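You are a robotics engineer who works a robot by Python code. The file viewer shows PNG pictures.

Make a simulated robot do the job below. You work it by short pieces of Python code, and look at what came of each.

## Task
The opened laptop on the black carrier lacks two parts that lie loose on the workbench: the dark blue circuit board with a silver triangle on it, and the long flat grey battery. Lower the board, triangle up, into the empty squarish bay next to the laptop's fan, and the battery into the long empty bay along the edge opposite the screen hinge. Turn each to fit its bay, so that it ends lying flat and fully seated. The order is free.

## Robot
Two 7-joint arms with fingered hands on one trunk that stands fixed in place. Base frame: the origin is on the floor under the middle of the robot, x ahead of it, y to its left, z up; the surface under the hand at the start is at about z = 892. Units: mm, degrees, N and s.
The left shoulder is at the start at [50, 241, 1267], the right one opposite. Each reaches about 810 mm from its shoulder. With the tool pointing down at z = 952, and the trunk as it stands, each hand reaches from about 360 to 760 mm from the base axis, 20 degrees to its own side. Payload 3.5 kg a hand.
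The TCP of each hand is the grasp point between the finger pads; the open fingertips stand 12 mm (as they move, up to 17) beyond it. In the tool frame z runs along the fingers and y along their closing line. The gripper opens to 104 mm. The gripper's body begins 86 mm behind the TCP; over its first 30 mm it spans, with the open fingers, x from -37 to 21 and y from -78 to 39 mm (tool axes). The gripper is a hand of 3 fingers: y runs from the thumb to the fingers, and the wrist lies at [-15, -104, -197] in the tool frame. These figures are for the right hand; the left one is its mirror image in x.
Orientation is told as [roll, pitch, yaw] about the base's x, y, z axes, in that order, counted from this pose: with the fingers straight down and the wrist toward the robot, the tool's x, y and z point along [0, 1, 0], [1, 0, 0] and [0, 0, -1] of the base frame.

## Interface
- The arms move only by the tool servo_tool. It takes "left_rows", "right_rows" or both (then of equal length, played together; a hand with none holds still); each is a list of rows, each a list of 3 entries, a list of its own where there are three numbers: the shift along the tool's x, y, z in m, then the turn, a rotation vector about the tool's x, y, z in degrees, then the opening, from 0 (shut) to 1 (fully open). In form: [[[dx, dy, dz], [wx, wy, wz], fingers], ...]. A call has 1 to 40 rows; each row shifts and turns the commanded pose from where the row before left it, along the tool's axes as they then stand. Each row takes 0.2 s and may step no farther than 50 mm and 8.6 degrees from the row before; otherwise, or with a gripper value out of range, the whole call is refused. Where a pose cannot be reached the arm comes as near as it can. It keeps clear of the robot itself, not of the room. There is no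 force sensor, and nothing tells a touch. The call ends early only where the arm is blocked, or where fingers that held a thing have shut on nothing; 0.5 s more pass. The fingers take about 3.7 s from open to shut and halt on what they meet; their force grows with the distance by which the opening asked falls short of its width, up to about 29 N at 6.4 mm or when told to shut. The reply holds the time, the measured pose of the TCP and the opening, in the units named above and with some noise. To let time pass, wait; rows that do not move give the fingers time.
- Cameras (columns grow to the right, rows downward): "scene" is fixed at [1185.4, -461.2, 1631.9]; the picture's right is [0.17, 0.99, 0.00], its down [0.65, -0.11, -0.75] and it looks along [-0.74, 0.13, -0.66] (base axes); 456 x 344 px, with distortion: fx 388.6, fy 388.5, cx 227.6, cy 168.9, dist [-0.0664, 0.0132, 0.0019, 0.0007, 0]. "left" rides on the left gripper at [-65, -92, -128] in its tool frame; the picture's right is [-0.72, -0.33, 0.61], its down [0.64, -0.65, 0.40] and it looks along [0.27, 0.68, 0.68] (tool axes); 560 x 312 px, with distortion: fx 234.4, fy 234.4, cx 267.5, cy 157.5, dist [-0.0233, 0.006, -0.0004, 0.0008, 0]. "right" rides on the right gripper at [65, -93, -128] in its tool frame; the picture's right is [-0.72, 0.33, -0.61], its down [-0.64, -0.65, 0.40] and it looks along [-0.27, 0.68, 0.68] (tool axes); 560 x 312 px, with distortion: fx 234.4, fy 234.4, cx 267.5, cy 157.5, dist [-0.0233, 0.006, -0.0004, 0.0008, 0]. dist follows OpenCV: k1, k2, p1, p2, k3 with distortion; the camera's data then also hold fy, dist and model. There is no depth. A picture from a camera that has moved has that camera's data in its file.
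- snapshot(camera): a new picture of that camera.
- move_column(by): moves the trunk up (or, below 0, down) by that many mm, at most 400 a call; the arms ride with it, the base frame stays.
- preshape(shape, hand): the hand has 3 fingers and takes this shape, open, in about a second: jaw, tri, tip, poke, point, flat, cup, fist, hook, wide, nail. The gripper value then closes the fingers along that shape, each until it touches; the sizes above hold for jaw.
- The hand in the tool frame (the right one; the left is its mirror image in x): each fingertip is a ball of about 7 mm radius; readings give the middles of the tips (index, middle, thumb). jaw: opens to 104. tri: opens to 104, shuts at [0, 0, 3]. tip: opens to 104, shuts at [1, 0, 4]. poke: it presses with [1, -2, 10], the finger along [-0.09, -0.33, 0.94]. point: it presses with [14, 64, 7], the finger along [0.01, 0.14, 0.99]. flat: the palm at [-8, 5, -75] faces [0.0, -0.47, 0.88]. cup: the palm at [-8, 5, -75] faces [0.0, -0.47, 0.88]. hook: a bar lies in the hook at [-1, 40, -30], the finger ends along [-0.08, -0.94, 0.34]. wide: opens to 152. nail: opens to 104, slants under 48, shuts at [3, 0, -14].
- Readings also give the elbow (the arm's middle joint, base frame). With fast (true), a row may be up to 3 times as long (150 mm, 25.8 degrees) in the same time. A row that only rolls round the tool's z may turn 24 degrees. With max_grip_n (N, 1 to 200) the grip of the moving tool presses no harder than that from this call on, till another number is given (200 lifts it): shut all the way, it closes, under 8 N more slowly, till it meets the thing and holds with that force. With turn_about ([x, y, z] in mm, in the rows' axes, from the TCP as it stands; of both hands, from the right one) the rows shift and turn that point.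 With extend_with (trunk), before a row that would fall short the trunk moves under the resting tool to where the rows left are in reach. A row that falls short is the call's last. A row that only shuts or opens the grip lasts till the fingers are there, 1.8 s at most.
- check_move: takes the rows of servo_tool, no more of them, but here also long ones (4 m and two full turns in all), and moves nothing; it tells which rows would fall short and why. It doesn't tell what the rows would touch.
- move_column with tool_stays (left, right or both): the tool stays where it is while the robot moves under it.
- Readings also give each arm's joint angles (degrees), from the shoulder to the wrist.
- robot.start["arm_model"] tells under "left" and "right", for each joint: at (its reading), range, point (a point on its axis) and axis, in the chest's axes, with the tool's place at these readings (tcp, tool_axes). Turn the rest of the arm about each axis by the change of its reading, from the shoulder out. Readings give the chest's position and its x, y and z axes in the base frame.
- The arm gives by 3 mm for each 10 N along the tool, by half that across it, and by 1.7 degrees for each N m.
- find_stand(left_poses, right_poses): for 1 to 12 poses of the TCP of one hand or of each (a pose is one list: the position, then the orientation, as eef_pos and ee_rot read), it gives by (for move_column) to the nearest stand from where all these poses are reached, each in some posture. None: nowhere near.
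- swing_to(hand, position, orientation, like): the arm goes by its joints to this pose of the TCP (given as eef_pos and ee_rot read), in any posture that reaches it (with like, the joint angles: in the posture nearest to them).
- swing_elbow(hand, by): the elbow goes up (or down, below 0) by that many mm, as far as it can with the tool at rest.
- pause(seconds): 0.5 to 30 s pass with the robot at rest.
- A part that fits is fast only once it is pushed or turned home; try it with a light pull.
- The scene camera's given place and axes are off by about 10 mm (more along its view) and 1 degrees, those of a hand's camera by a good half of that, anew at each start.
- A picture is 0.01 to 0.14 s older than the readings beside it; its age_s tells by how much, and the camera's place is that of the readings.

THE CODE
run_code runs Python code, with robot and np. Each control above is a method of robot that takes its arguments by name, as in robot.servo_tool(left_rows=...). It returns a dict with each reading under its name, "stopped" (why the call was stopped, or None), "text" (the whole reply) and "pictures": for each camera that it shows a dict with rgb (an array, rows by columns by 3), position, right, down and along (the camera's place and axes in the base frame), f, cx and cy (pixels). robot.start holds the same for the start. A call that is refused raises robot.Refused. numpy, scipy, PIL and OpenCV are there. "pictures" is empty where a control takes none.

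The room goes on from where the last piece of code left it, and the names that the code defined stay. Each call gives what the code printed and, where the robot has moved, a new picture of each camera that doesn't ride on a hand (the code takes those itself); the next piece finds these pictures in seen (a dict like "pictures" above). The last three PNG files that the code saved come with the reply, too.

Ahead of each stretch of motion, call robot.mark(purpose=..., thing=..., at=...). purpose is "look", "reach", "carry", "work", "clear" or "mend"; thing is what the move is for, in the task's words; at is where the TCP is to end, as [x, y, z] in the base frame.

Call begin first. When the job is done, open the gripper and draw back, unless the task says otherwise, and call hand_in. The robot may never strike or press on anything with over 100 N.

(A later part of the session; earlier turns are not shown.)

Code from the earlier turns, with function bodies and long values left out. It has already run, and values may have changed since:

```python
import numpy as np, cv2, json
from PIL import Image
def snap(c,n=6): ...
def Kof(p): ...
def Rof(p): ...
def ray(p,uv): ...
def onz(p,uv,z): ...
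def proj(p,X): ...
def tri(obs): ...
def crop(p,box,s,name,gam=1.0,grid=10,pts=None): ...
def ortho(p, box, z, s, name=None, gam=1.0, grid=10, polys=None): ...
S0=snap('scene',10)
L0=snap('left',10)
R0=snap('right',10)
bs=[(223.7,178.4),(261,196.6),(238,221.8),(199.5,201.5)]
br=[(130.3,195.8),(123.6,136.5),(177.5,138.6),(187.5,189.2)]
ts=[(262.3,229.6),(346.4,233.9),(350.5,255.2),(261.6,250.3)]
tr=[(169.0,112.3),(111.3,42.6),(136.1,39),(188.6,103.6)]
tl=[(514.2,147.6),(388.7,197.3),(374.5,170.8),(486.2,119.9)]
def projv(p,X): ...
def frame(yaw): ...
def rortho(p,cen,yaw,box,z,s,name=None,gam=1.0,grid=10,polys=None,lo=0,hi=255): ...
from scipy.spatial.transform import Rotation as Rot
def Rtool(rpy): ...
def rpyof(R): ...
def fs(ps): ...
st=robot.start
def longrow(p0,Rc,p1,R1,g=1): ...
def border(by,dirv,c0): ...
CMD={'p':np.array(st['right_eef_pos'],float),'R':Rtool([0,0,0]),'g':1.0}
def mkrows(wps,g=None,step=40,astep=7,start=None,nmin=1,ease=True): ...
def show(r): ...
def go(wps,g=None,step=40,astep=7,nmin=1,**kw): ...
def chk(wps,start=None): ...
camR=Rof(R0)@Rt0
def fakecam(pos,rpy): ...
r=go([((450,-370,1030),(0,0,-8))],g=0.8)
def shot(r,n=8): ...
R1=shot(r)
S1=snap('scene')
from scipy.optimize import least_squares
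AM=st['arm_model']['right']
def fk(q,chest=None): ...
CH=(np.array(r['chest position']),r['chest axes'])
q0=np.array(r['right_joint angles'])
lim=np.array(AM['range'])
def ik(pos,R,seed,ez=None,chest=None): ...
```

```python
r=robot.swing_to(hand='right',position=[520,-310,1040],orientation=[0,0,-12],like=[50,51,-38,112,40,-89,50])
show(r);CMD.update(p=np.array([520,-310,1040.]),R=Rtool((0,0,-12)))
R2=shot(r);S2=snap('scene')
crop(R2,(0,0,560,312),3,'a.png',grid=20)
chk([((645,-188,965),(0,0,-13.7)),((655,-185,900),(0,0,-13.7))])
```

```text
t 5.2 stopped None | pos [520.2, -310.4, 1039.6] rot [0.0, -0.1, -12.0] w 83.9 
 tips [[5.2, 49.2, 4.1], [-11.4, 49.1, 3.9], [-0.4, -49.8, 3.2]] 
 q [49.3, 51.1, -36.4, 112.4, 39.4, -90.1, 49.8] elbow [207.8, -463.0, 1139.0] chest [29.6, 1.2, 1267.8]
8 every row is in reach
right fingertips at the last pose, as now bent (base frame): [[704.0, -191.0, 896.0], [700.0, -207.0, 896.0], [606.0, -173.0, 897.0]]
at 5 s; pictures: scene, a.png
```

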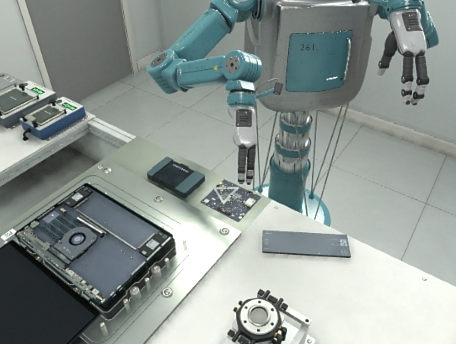

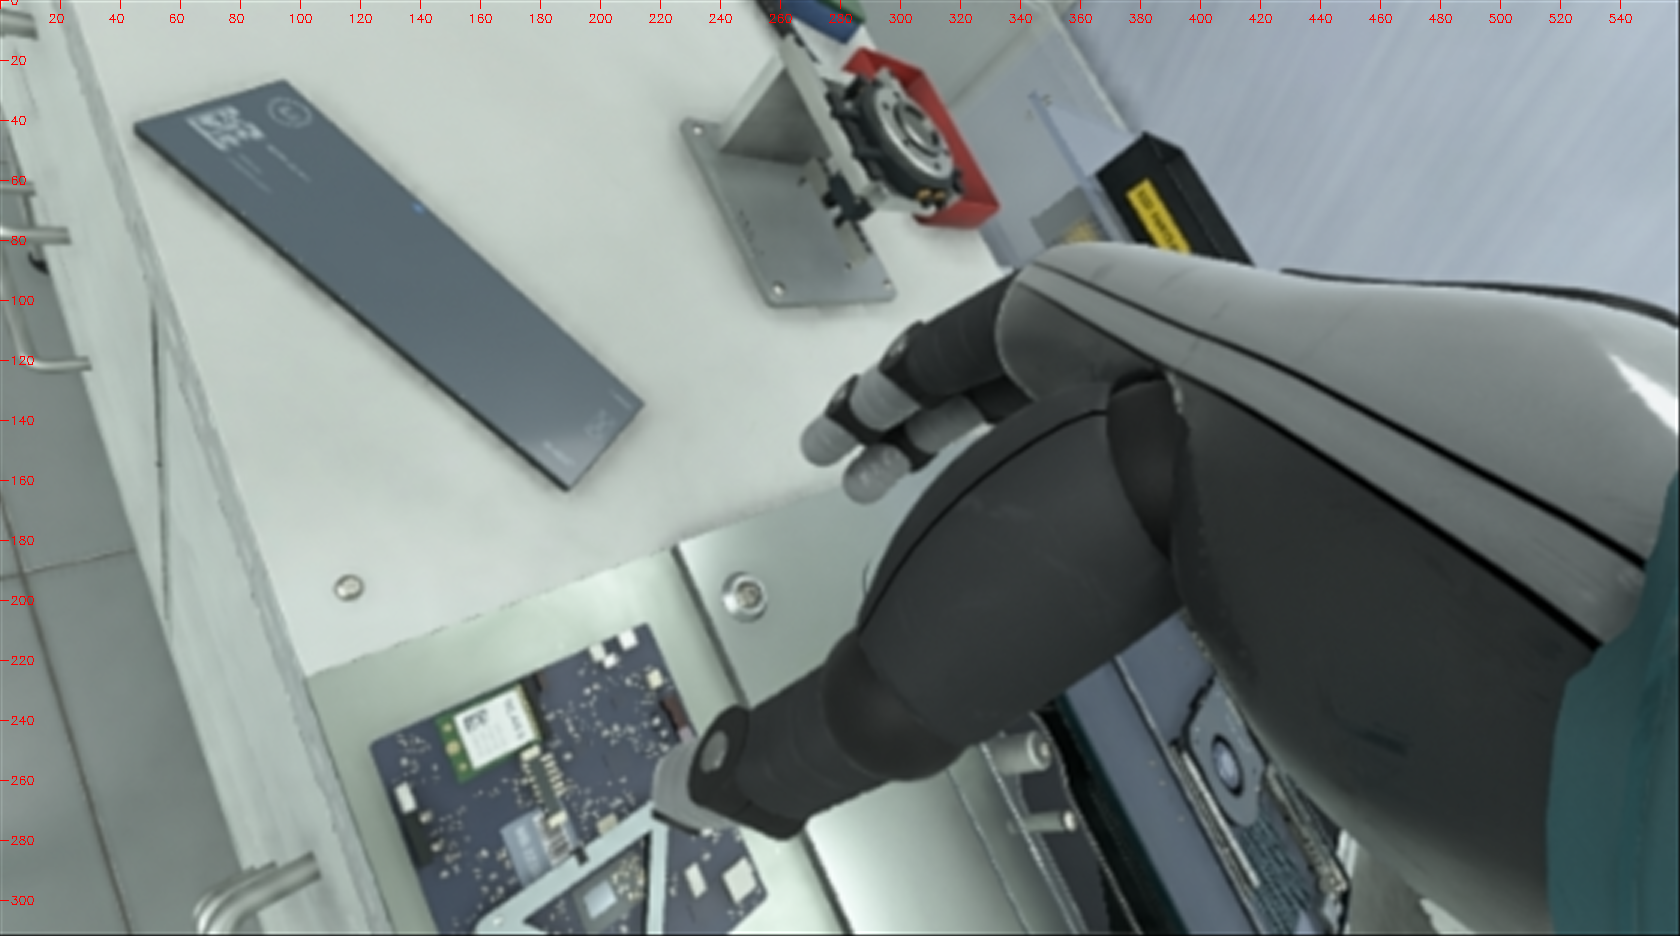

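```python
r=go([((653,-185,950),(0,0,-13.7))])
R3=shot(r);S3=snap('scene')
crop(R3,(0,0,560,312),3,'a.png',grid=20)
crop(S3,(255,190,360,265),12,'b.png')
```

```text
t 7.0 stopped None | pos [652.9, -184.4, 951.3] rot [-0.1, 0.0, -13.6] w 83.9 
 tips [[5.2, 49.2, 4.1], [-11.4, 49.1, 3.9], [-0.4, -49.8, 3.2]] 
 q [61.1, 17.3, -49.1, 66.5, 21.2, -74.7, 48.3] elbow [303.9, -311.4, 1119.3] chest [29.7, 1.3, 1267.7]
 cmd [ 653. -185.  950.] [  0.    0.  -13.7]
at 7 s; pictures: scene, a.png, b.png
```

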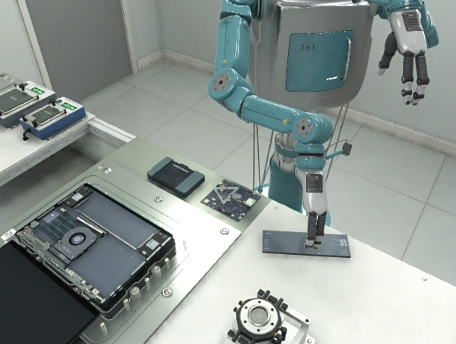

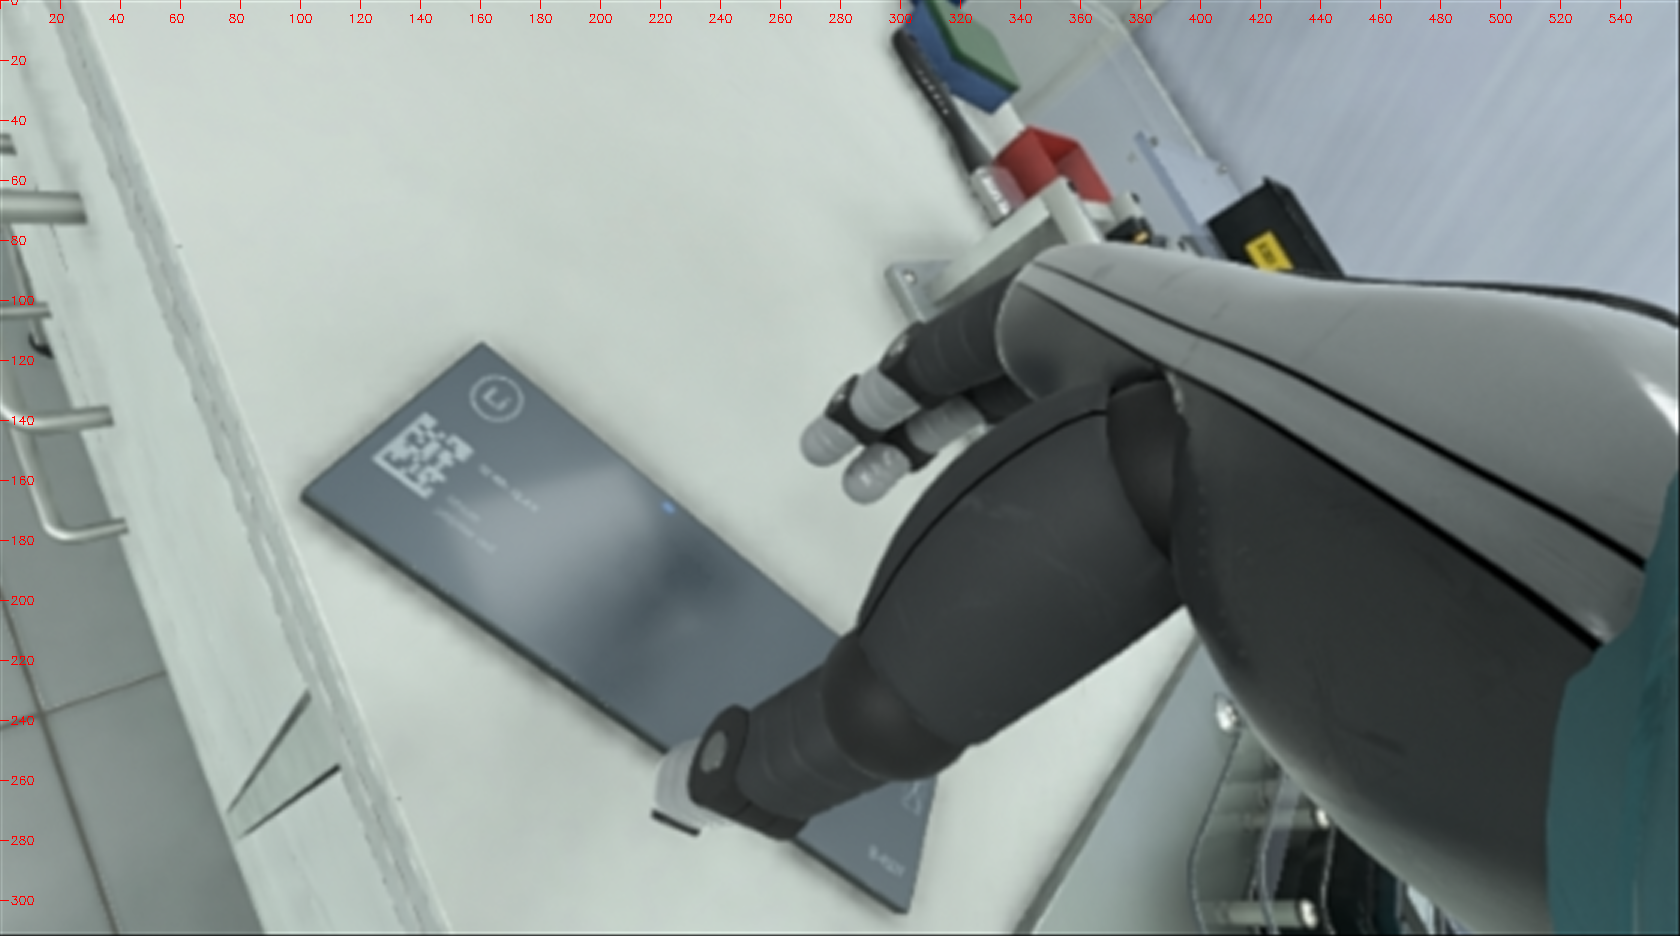

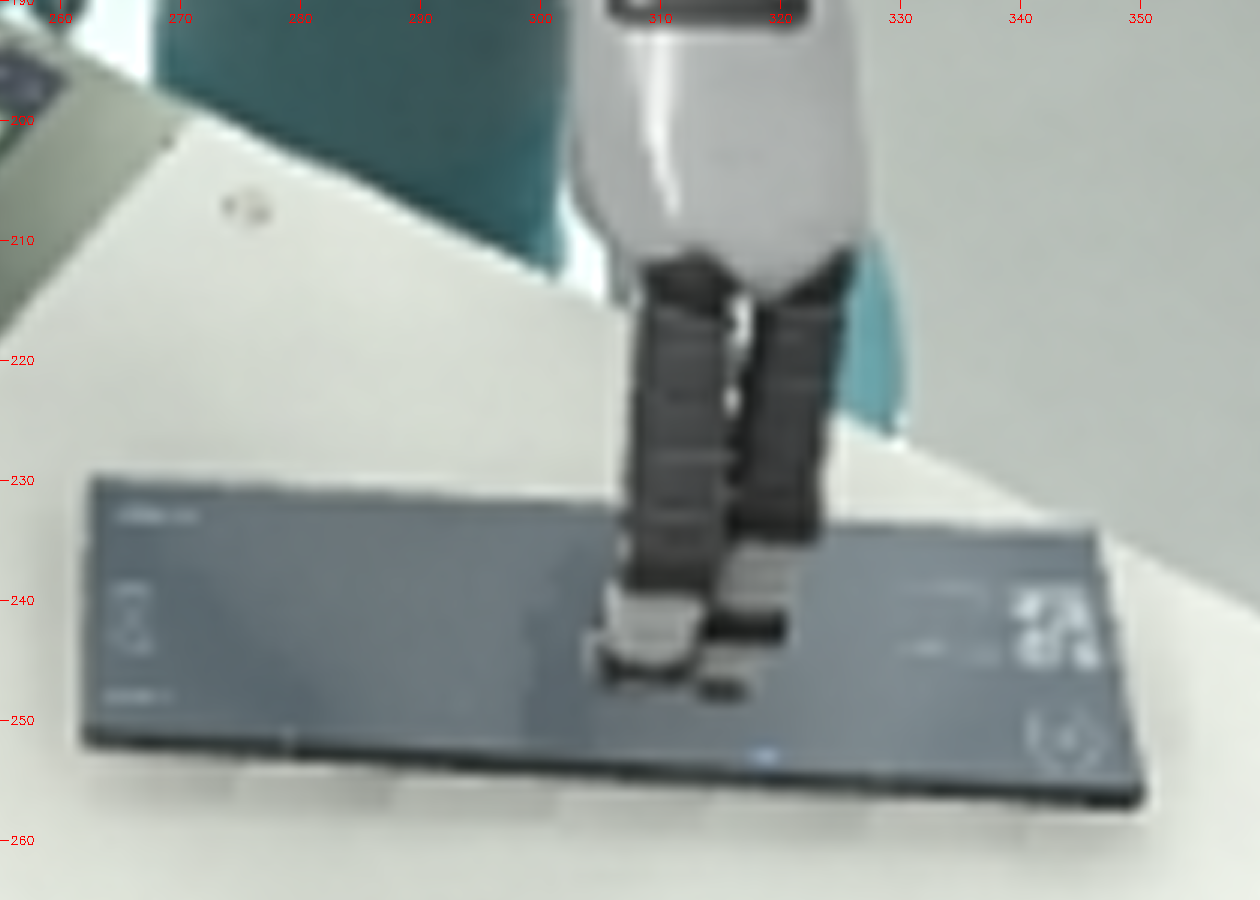

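```python
def tipsw(p):
    R=Rof(p).T@camR;t=p['position']-R@np.array([65,-93,-128]);return t+p['tips']@R.T
R0['tips']=np.array(st['right_fingertips'])
L0tips=np.array(st['left_eef_pos'])+np.array(st['left_fingertips'])@Rtool(st['left_ee_rot']).T
def circ(p,X,rad=7):
    d=X-p['position'];d/=np.linalg.norm(d);u=np.cross(d,[0,0,1]);u/=np.linalg.norm(u);v=np.cross(d,u)
    return proj(p,[X+rad*(np.cos(t)*u+np.sin(t)*v) for t in np.linspace(0,6.28,24)])
crop(R3,(255,120,325,180),14,'a.png',pts=np.vstack([circ(R3,X) for X in tipsw(R3)]))
crop(R3,(200,230,270,290),14,'b.png',pts=np.vstack([circ(R3,X) for X in tipsw(R3)]))
L3=snap('left')
crop(L3,(360,100,560,260),6,'c.png',pts=np.vstack([circ(L3,X) for X in tipsw(R3)])[::3])
print(proj(R3,tipsw(R3)),proj(S1,tipsw(R1)),proj(S3,tipsw(R3)))
```

```text
[[276.8 155.9]
 [290.2 167.9]
 [234.1 271.3]] [[216.6 170.3]
 [209.6 170.3]
 [214.1 144.4]] [[312.4 249. ]
 [304.7 248.5]
 [306.  214.9]]
at 7 s; pictures: a.png, b.png, c.png
```

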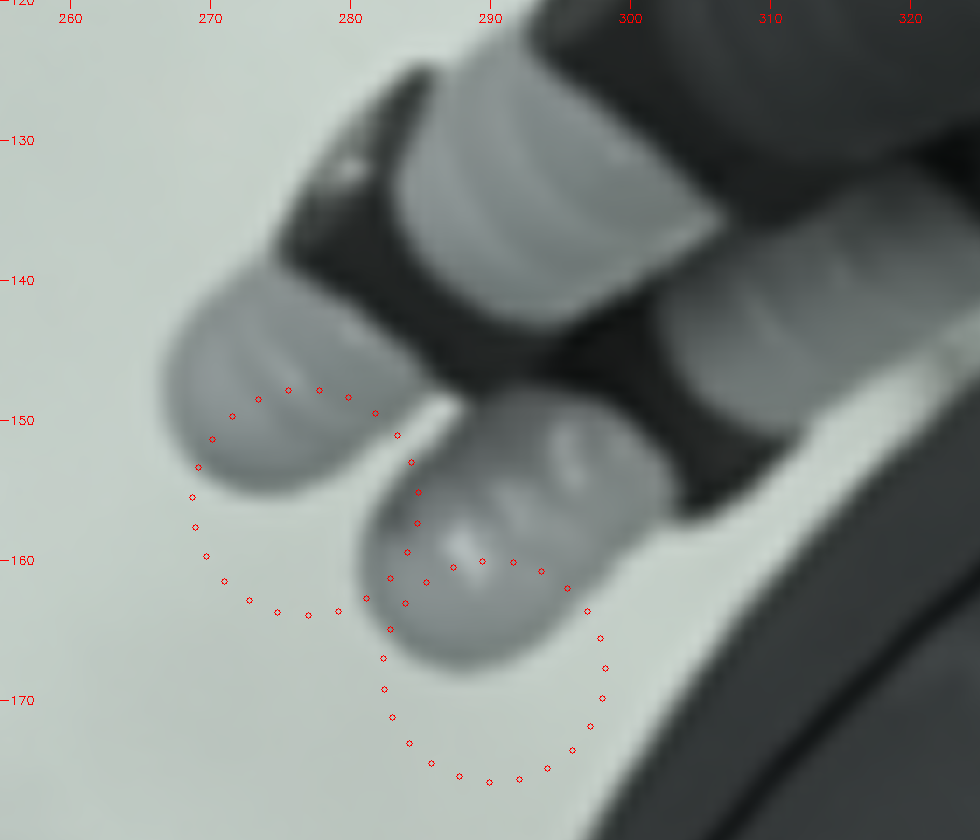

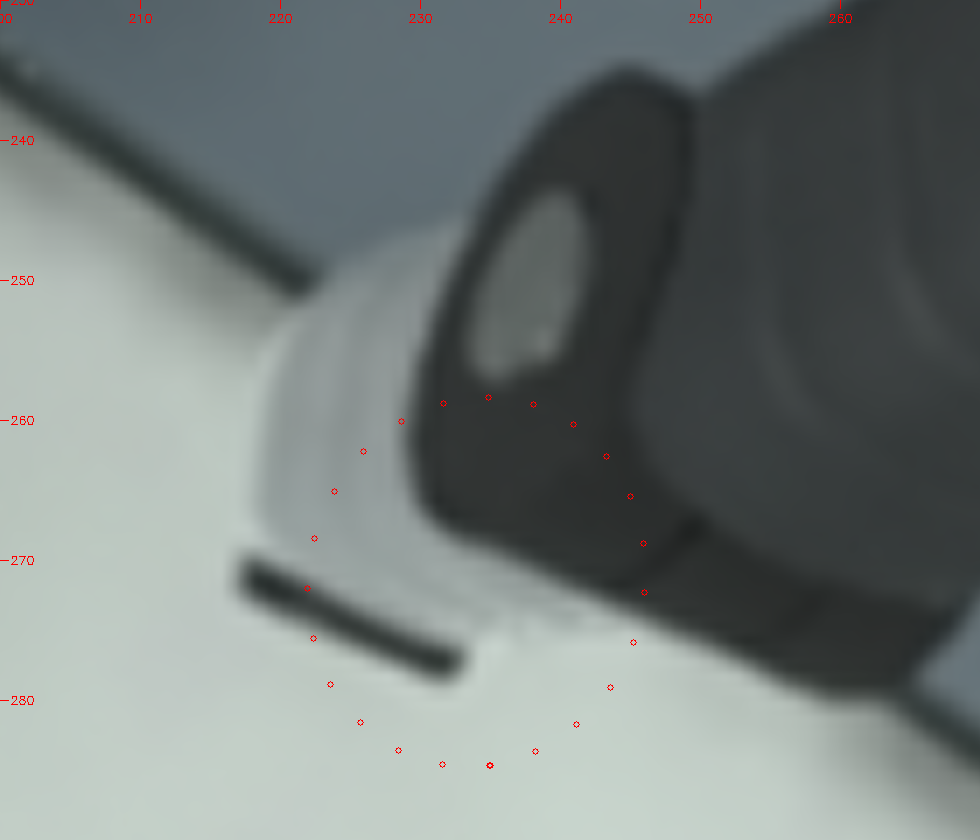

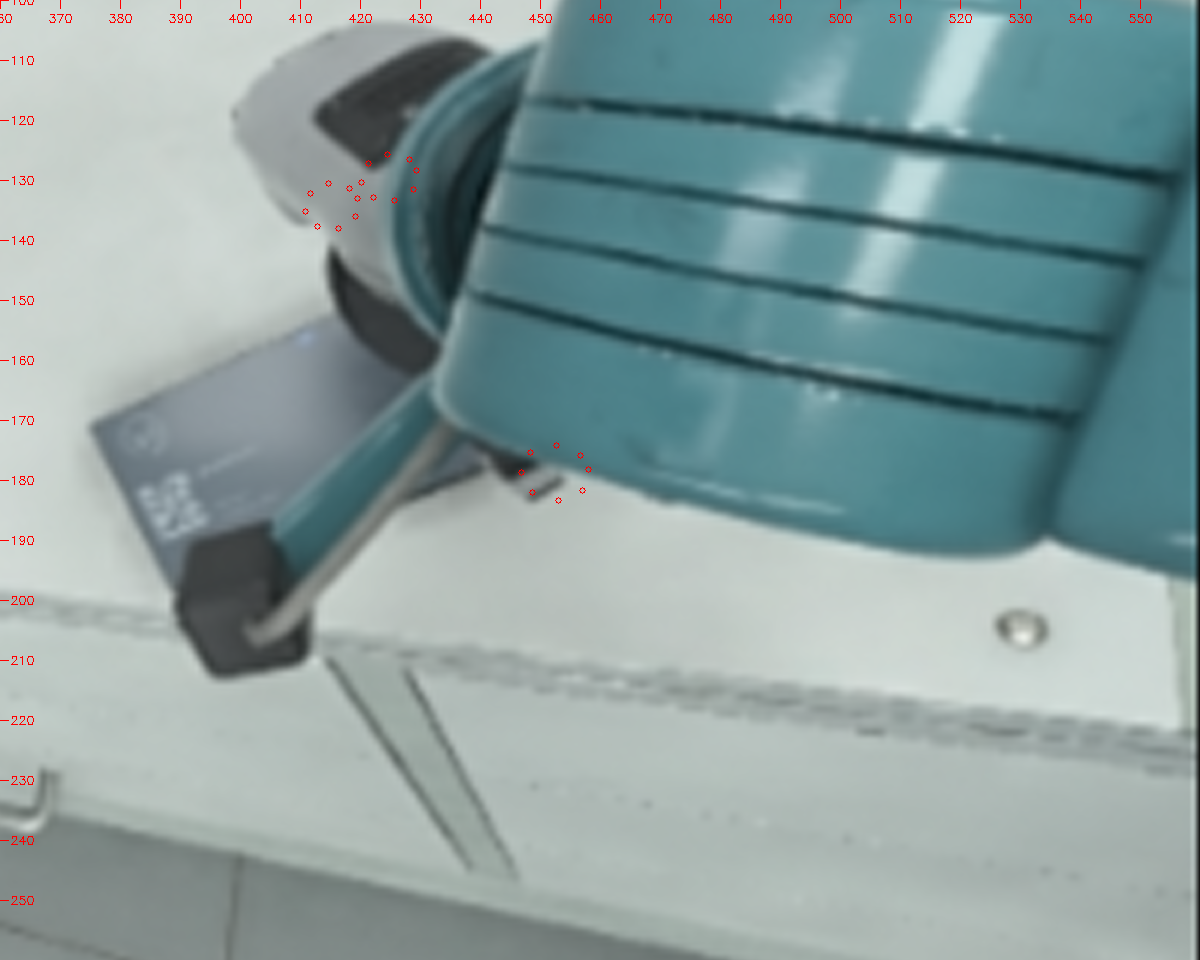

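```python
from scipy.ndimage import gaussian_filter, map_coordinates
def gray(p):
    if 'gray' not in p: p['gray']=np.asarray(p['rgb'],np.float32).mean(2)
    return p['gray']
def patch(p,X,h,s):
    n=int(h*s);g=np.arange(-n,n+1)/s;xx,yy=np.meshgrid(g,g)
    u,v=projv(p,np.c_[X[0]+xx.ravel(),X[1]+yy.ravel(),np.full(xx.size,X[2])])
    H,W=p['rgb'].shape[:2]
    return cv2.remap(gray(p),u.reshape(xx.shape).astype(np.float32),v.reshape(xx.shape).astype(np.float32),cv2.INTER_CUBIC,borderMode=cv2.BORDER_REPLICATE)
def mmpp(p,X): return np.linalg.norm(X-p['position'])/p['f']
def match(ref,tg,X,h,search=14,s=3):
    uv=proj(tg,X)[0];H,W=tg['rgb'].shape[:2]
    if not(5<uv[0]<W-5 and 5<uv[1]<H-5) or (X-tg['position'])@tg['along']<0: return None,0
    a=patch(ref,X,h,s);b=patch(tg,X,h+search,s)
    sg=0.65*s*np.sqrt(abs(mmpp(tg,X)**2-mmpp(ref,X)**2))
    if mmpp(tg,X)>mmpp(ref,X): a=gaussian_filter(a,sg)
    else: b=gaussian_filter(b,sg)
    m=cv2.matchTemplate(b,a,cv2.TM_CCOEFF_NORMED);i,j=np.unravel_index(m.argmax(),m.shape)
    if i in(0,m.shape[0]-1) or j in (0,m.shape[1]-1): return None,0
    di=0.5*(m[i-1,j]-m[i+1,j])/(m[i-1,j]-2*m[i,j]+m[i+1,j]);dj=0.5*(m[i,j-1]-m[i,j+1])/(m[i,j-1]-2*m[i,j]+m[i,j+1])
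    c=(m.shape[0]-1)/2
    return proj(tg,X+np.array([(j+dj-c)/s,(i+di-c)/s,0]))[0],m[i,j]
V={'S':S0,'L':L0,'R0':R0,'R1':R1,'R2':R2,'R3':R3}
OBS={}
for i in range(4):
    OBS[f'bat{i}']={'S':ts[i],'R0':tr[i],'L':tl[i]}
    OBS[f'brd{i}']={'S':bs[i],'R0':br[i]}
for i,uv in enumerate([(143.3,270.8),(109.8,153.9),(203.2,142.6),(234.8,229.3)]): OBS[f'brd{i}']['R1']=uv
crop(R2,(35,15,225,175),7,'a.png');crop(R3,(90,105,320,312),6,'b.png')
o1=rortho(R3,(655,-185),-13.7,(-115,115,-45,45),903,6);o2=rortho(R2,(655,-185),-13.7,(-115,115,-45,45),903,6);Image.fromarray(np.vstack([o1,o2])).save('c.png')
```

```text
at 7 s; pictures: a.png, b.png, c.png
```

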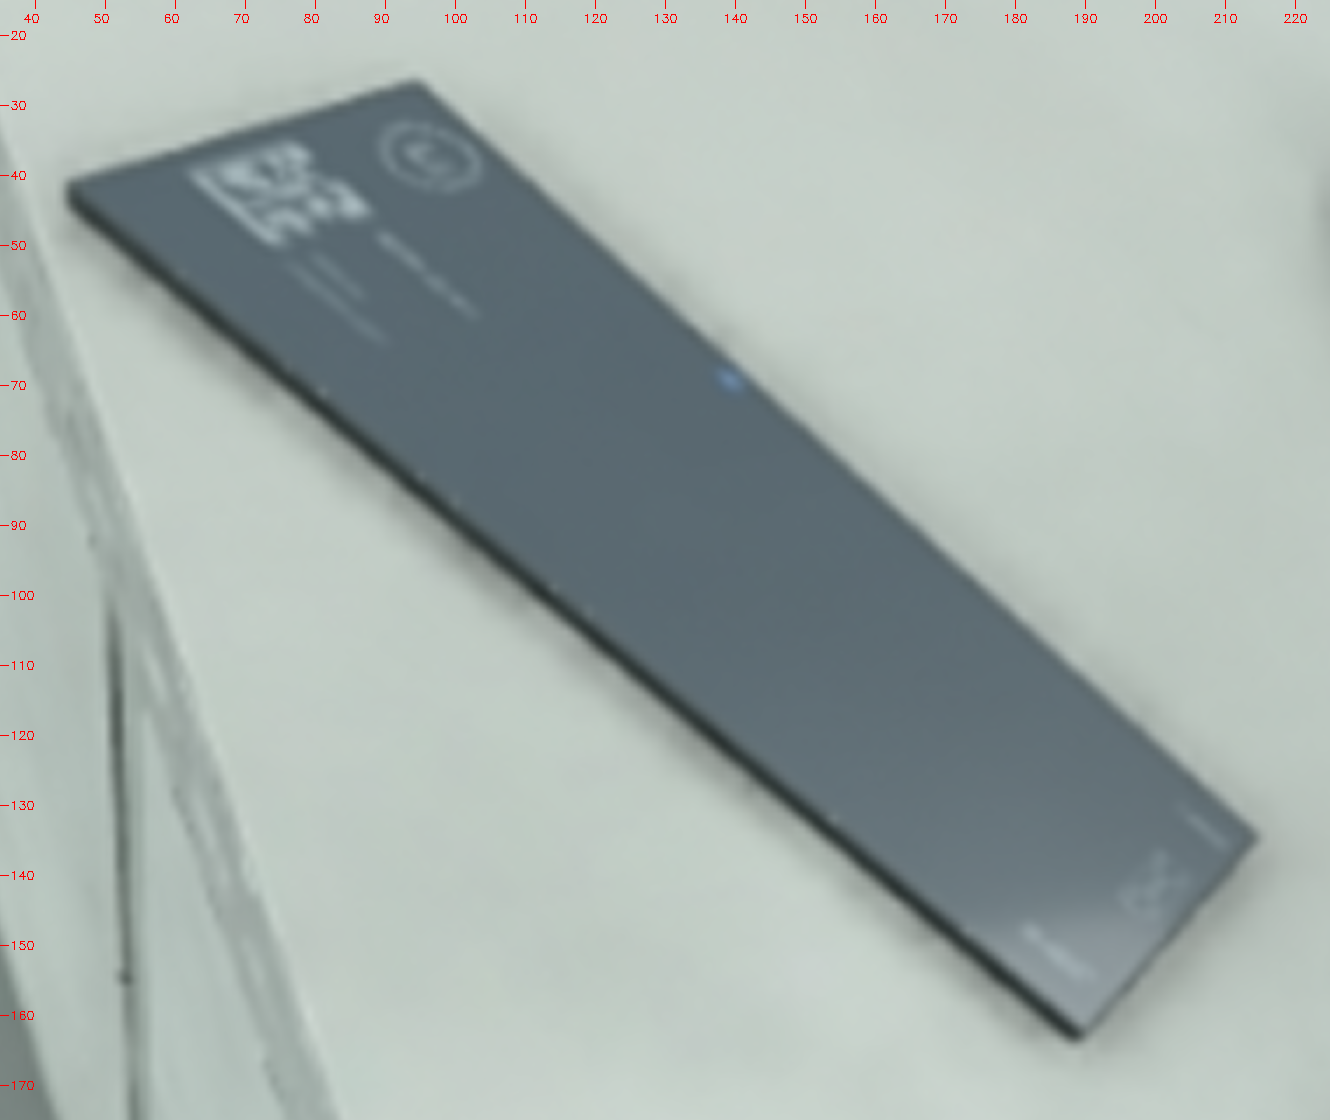

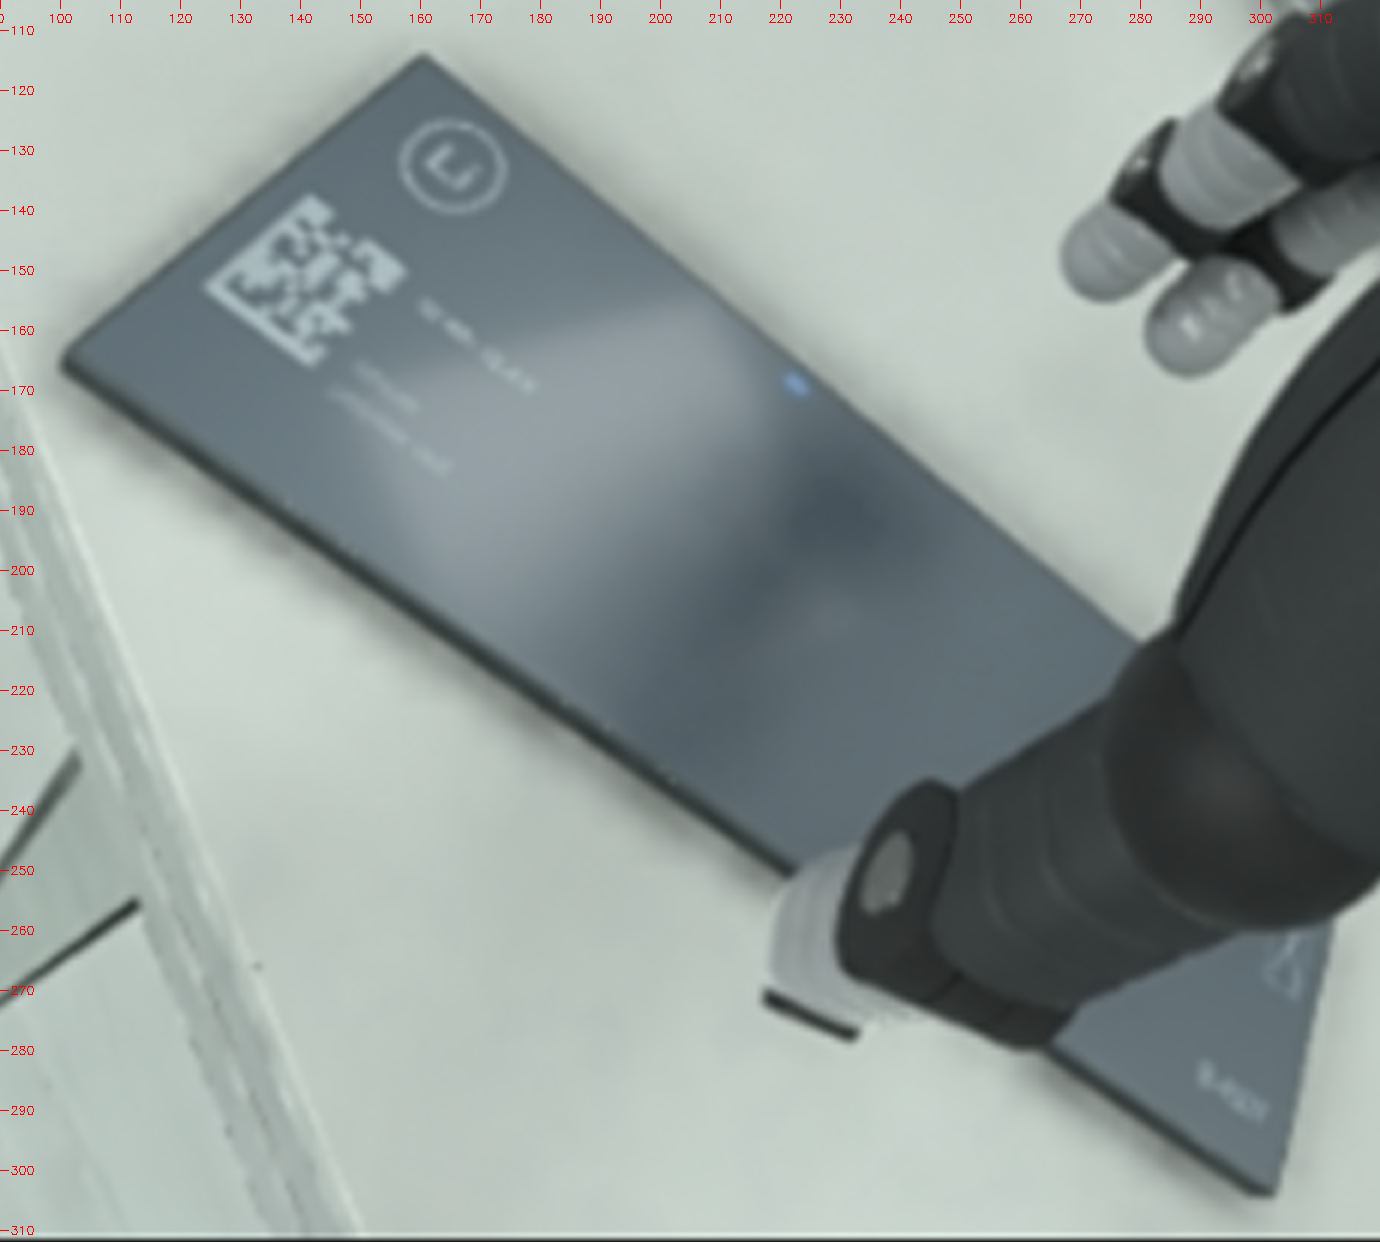

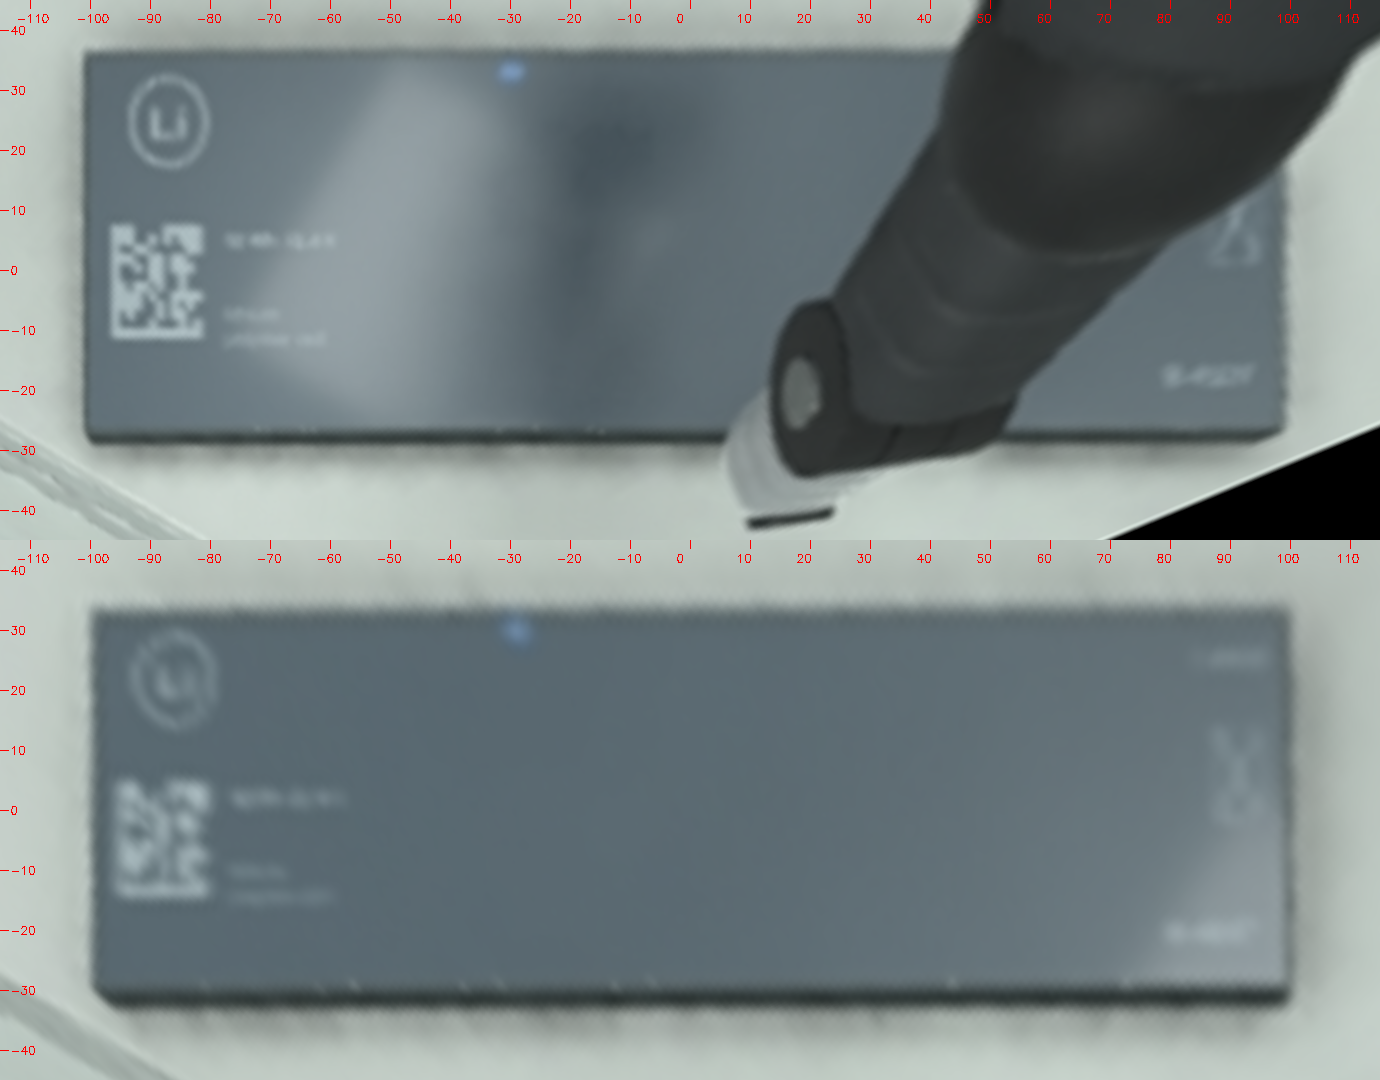

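```python
for i,uv in enumerate([(190.3,162.6),(44.3,40.9),(94.5,25.9),(214.9,134.5)]): OBS[f'bat{i}']['R2']=uv
for i,uv in enumerate([(303.0,302.7),(100.2,163.6),(160.4,113.5)]): OBS[f'bat{i}']['R3']=uv
def addfeat(name,ref,uv,z,h,views,thr=0.75,search=10,VV=None):
    VV=VV or V
    X=onz(VV[ref],[uv],z)[0];OBS.setdefault(name,{})[ref]=uv;out=[]
    for k in views:
        if k==ref: continue
        m,c=match(VV[ref],VV[k],X,h,search);out.append((k,round(float(c),2)))
        if c>thr: OBS[name][k]=tuple(m)
    if len(OBS[name])<2: del OBS[name]
    print(name,out)
addfeat('qr','R3',(141,151.5),903,10,V)
addfeat('li','R3',(165.5,132.5),903,8.5,V)
addfeat('txt','R3',(295.5,287),903,6.5,V,search=7)
addfeat('rec','R2',(199.5,142),903,6,['R1','R0','L','S'],search=7)
for nm,uv,z,h in [('wifi',(150,159),901,14),('sq',(225.5,221),901,7),('rc',(211,217),901,7),('die',(178.5,214),899,7),('wc',(119.5,170),900,6),('gold',(163,242),900,8),('chip',(157,194),899,8),('w2',(203,158.5),900,6),('w3',(189,148),900,8)]:
    addfeat(nm,'R1',uv,z,h,['R0','R2','S'])
OBS['spkL']={'S':(152,243.7),'R0':(271.2,159.6)}
OBS['spkR']={'S':(76.8,196.3),'R0':(303.7,260.8)}
OBS['dot']={'S':(52.1,214.7),'R0':(320.8,253.8)}
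# fixed points: (view, world point, pixel, sigma)
FIX=[('R3',tipsw(R3)[0],(274.3,147.5),0.4),('R3',tipsw(R3)[1],(288.3,160.4),0.4),('R3',tipsw(R3)[2],(230.7,262.3),1.2),
     ('S',tipsw(R1)[0],(219.5,167.3),0.6),('S',tipsw(R1)[1],(212.3,167.3),0.6),('S',tipsw(R3)[0],(315.6,245.5),0.8)]
def grp(k): return k[0]
def adj(p,d):
    q=dict(p);R=Rof(p);q['position']=p['position']+R.T@d[:3];M=Rot.from_rotvec(d[3:6],degrees=True).as_matrix()@R;q['right'],q['down'],q['along']=M;return q
def bundle(verbose=True,extra=None):
    names=list(OBS);ks=list(V);G={'S':0,'L':1,'R':2}
    X0=np.array([tri([(V[k],uv) for k,uv in OBS[n].items()])[0] for n in names])
    idx={k:[i for i,n in enumerate(names) if k in OBS[n]] for k in ks};uvs={k:np.array([OBS[names[i]][k] for i in idx[k]]) for k in ks}
    nc=18+6*len(ks)
    def cams(x): return {k:adj(V[k],x[G[grp(k)]*6:G[grp(k)]*6+6]+x[18+6*j:24+6*j]) for j,k in enumerate(ks)}
    def f(x):
        C=cams(x);X=x[nc:].reshape(-1,3);e=[]
        for k in ks:
            if len(idx[k]): e.append(((np.array(projv(C[k],X[idx[k]])).T-uvs[k])/0.25).ravel())
        for k,W,uv,s in FIX: e.append((np.array(projv(C[k],W[None])).T[0]-uv)/s)
        e.append(x[:6]/[8,8,12,.8,.8,.8]);e.append(x[6:18]/([4,4,5,.5,.5,.5]*2));e.append(x[18:nc]/([.25,.25,.25,.04,.04,.04]*len(ks)))
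        if extra: e.append(extra(dict(zip(names,X))))
        return np.concatenate(e)
    s=least_squares(f,np.r_[np.zeros(nc),X0.ravel()],loss='soft_l1',f_scale=2)
    x=s.x;C=cams(x);X=dict(zip(names,x[nc:].reshape(-1,3)));sd=np.sqrt(np.diag(np.linalg.inv(s.jac.T@s.jac)))
    for g,i in G.items(): print(g,np.round(x[i*6:i*6+6],2).tolist(),np.round(sd[i*6:i*6+6],2).tolist())
    if verbose:
        for j,k in enumerate(ks): print(k,np.round(x[18+6*j:24+6*j],2).tolist())
        for i,n in enumerate(names): print(n,X[n],sd[nc+3*i:nc+3*i+3],{k:round(float(np.linalg.norm(proj(C[k],X[n])[0]-uv)),1) for k,uv in OBS[n].items()})
    return C,X,x[:18]
def flat(X):
    z=np.array([X[n][2] for n in ['bat0','bat1','bat2','bat3','qr','li']]);z2=np.array([X[f'brd{i}'][2] for i in range(4)])
    return np.r_[(z-z.mean())/0.15,(z2-z2.mean())/0.15]
C,XX,DD=bundle(extra=flat)
```

```text
qr [('S', 0.83), ('L', 0.95), ('R0', 0.86), ('R1', 0.0), ('R2', 0.96)]
li [('S', 0.56), ('L', 0.73), ('R0', 0.86), ('R1', 0.0), ('R2', 0.89)]
txt [('S', 0.0), ('L', 0.93), ('R0', 0.92), ('R1', 0.96), ('R2', 0.8)]
rec [('R1', 0.78), ('R0', 0.0), ('L', 0.0), ('S', 0.0)]
wifi [('R0', 0.98), ('R2', 0.98), ('S', 0.89)]
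sq [('R0', 0.97), ('R2', 0.98), ('S', 0.0)]
rc [('R0', 0.98), ('R2', 0.99), ('S', 0.98)]
die [('R0', 0.98), ('R2', 0.92), ('S', 0.82)]
wc [('R0', 0.98), ('R2', 0.98), ('S', 0.0)]
gold [('R0', 0.93), ('R2', 0.0), ('S', 0.62)]
chip [('R0', 0.92), ('R2', 0.88), ('S', 0.78)]
w2 [('R0', 0.97), ('R2', 0.96), ('S', 0.94)]
w3 [('R0', 0.97), ('R2', 0.97), ('S', 0.68)]
S [1.17, 11.2, -4.64, -0.22, 0.43, -0.06] [3.69, 4.33, 1.58, 0.27, 0.22, 0.12]
L [1.43, 0.55, -2.48, 0.18, -0.41, 0.04] [2.6, 2.92, 2.45, 0.28, 0.34, 0.23]
R [1.59, 5.78, 1.72, 0.2, -0.13, -0.38] [0.5, 0.56, 0.9, 0.11, 0.09, 0.1]
S [0.0, 0.01, -0.0, -0.0, 0.0, -0.0]
L [0.01, 0.0, -0.01, 0.0, -0.0, 0.0]
R0 [0.08, 0.09, -0.05, 0.01, -0.01, 0.01]
R1 [-0.17, -0.01, -0.09, -0.0, 0.04, 0.01]
R2 [0.05, -0.32, 0.14, -0.04, -0.02, -0.02]
R3 [0.03, 0.23, 0.02, 0.03, -0.01, -0.01]
bat0 [ 602.  -281.2  899.1] [0.6 0.5 0.7] {'S': 0.3, 'R0': 0.5, 'L': 0.3, 'R2': 0.5, 'R3': 0.6}
brd0 [ 399.6 -343.7  894.5] [0.7 0.7 0.8] {'S': 0.4, 'R0': 0.2, 'R1': 0.2}
bat1 [650.  -85.5 899.1] [0.6 0.5 0.7] {'S': 0.1, 'R0': 0.4, 'L': 0.7, 'R2': 0.1, 'R3': 0.3}
brd1 [ 485.9 -257.4  894.4] [0.6 0.6 0.8] {'S': 0.2, 'R0': 0.2, 'R1': 0.1}
bat2 [ 712.1 -100.8  899.2] [0.7 0.5 0.7] {'S': 0.4, 'R0': 0.2, 'L': 0.1, 'R2': 0.1, 'R3': 0.1}
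brd2 [ 563.6 -334.6  894.5] [0.7 0.6 0.8] {'S': 0.1, 'R0': 0.3, 'R1': 0.3}
bat3 [ 662.8 -296.3  899.1] [0.6 0.5 0.7] {'S': 0.6, 'R0': 0.5, 'L': 0.2, 'R2': 0.1}
brd3 [ 476.8 -420.8  894.4] [0.7 0.7 0.8] {'S': 0.2, 'R0': 0.2, 'R1': 0.1}
qr [ 671.4 -103.1  899.1] [0.6 0.5 0.7] {'R3': 0.1, 'S': 0.2, 'L': 0.2, 'R0': 0.2, 'R2': 0.0}
li [ 697.3 -111.7  899.1] [0.7 0.5 0.7] {'R3': 0.1, 'R0': 0.1, 'R2': 0.1}
txt [ 613.4 -270.6  899.1] [0.6 0.5 0.7] {'R3': 0.1, 'L': 0.3, 'R0': 0.1, 'R1': 0.2, 'R2': 0.1}
rec [ 637.2 -280.8  898.8] [1.5 0.5 1.7] {'R2': 0.0, 'R1': 0.0}
wifi [ 502.  -291.9  897.4] [0.6 0.6 0.9] {'R1': 0.1, 'R0': 0.0, 'R2': 0.2, 'S': 0.2}
sq [ 479.4 -403.6  897.4] [0.7 0.7 1.1] {'R1': 0.1, 'R0': 0.1, 'R2': 0.0}
rc [ 475.6 -384.5  896.9] [0.7 0.6 0.9] {'R1': 0.1, 'R0': 0.0, 'R2': 0.2, 'S': 0.2}
die [ 461.8 -349.1  895.2] [0.8 0.7 1.3] {'R1': 0.3, 'R0': 0.1, 'R2': 0.6, 'S': 3.8}
wc [ 474.  -274.3  898. ] [0.7 0.6 1.1] {'R1': 0.1, 'R0': 0.1, 'R2': 0.0}
gold [ 429.3 -347.6  895.2] [0.9 0.7 2.1] {'R1': 0.0, 'R0': 0.0}
chip [ 471.2 -318.2  894.4] [0.6 0.6 0.9] {'R1': 0.1, 'R0': 0.0, 'R2': 0.1, 'S': 0.5}
w2 [ 540.2 -344.   897. ] [0.7 0.6 0.8] {'R1': 0.1, 'R0': 0.1, 'R2': 0.1, 'S': 0.1}
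w3 [ 543.  -322.2  896.1] [0.8 0.6 1.2] {'R1': 0.1, 'R0': 0.1, 'R2': 0.0}
spkL [ 649.1 -540.4  958.5] [1.1 0.7 1.1] {'S': 0.1, 'R0': 0.1}
spkR [ 471.5 -721.5  958.5] [1.2 1.  1.1] {'S': 0.1, 'R0': 0.1}
dot [ 519.3 -775.1  953.1] [1.3 1.  1.2] {'S': 0.0, 'R0': 0.0}
at 7 s; pictures: none, as the robot has not moved
```

```python
def pose(p):
    R=Rof(p).T@camR;return p['position']-R@np.array([65,-93,-128]),R
for p in (R1,R2,R3):
    t,R=pose(p);print(t,np.round(rpyof(R),2).tolist(),p['tcp'],p['rpy'],p['cmd']['p'])
def cal(p): return adj(p,DD[12:18])
def calS(p): return adj(p,DD[0:6])
rect=lambda w,h,a=0,b=0:[(a-w/2,b-h/2),(a+w/2,b-h/2),(a+w/2,b+h/2),(a-w/2,b+h/2)]
o1=rortho(cal(R3),(656.7,-190.9),-13.95,(-115,115,-45,45),899.1,6,polys=[rect(201.5,63.3)]);o2=rortho(cal(R2),(656.7,-190.9),-13.95,(-115,115,-45,45),892.7,6,polys=[rect(201.5,63.3)]);Image.fromarray(np.vstack([o1,o2])).save('c.png')
LC=(560.3,-631);LY=-44.4
rortho(calS(S0),LC,LY,(-170,170,-70,180),957,4,'a.png',gam=0.8,grid=20)
rortho(cal(R2),LC,LY,(-170,170,-70,180),957,4,'b.png',gam=0.6,grid=20)
```

```text
[ 451.6 -368.3 1030.8] [0.05, 0.21, -8.09] [ 450.4 -367.7 1030.3] [ 0.   0.2 -8.1] [ 450. -370. 1030.]
[ 520.4 -310.1 1039.3] [-0.01, 0.03, -11.91] [ 520.2 -310.4 1039.6] [  0.   -0.1 -12. ] [ 520. -310. 1040.]
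[ 654.3 -184.6  950.9] [-0.07, -0.04, -13.51] [ 652.9 -184.4  951.3] [ -0.1   0.  -13.6] [ 653. -185.  950.]
at 7 s; pictures: c.png, a.png, b.png
```

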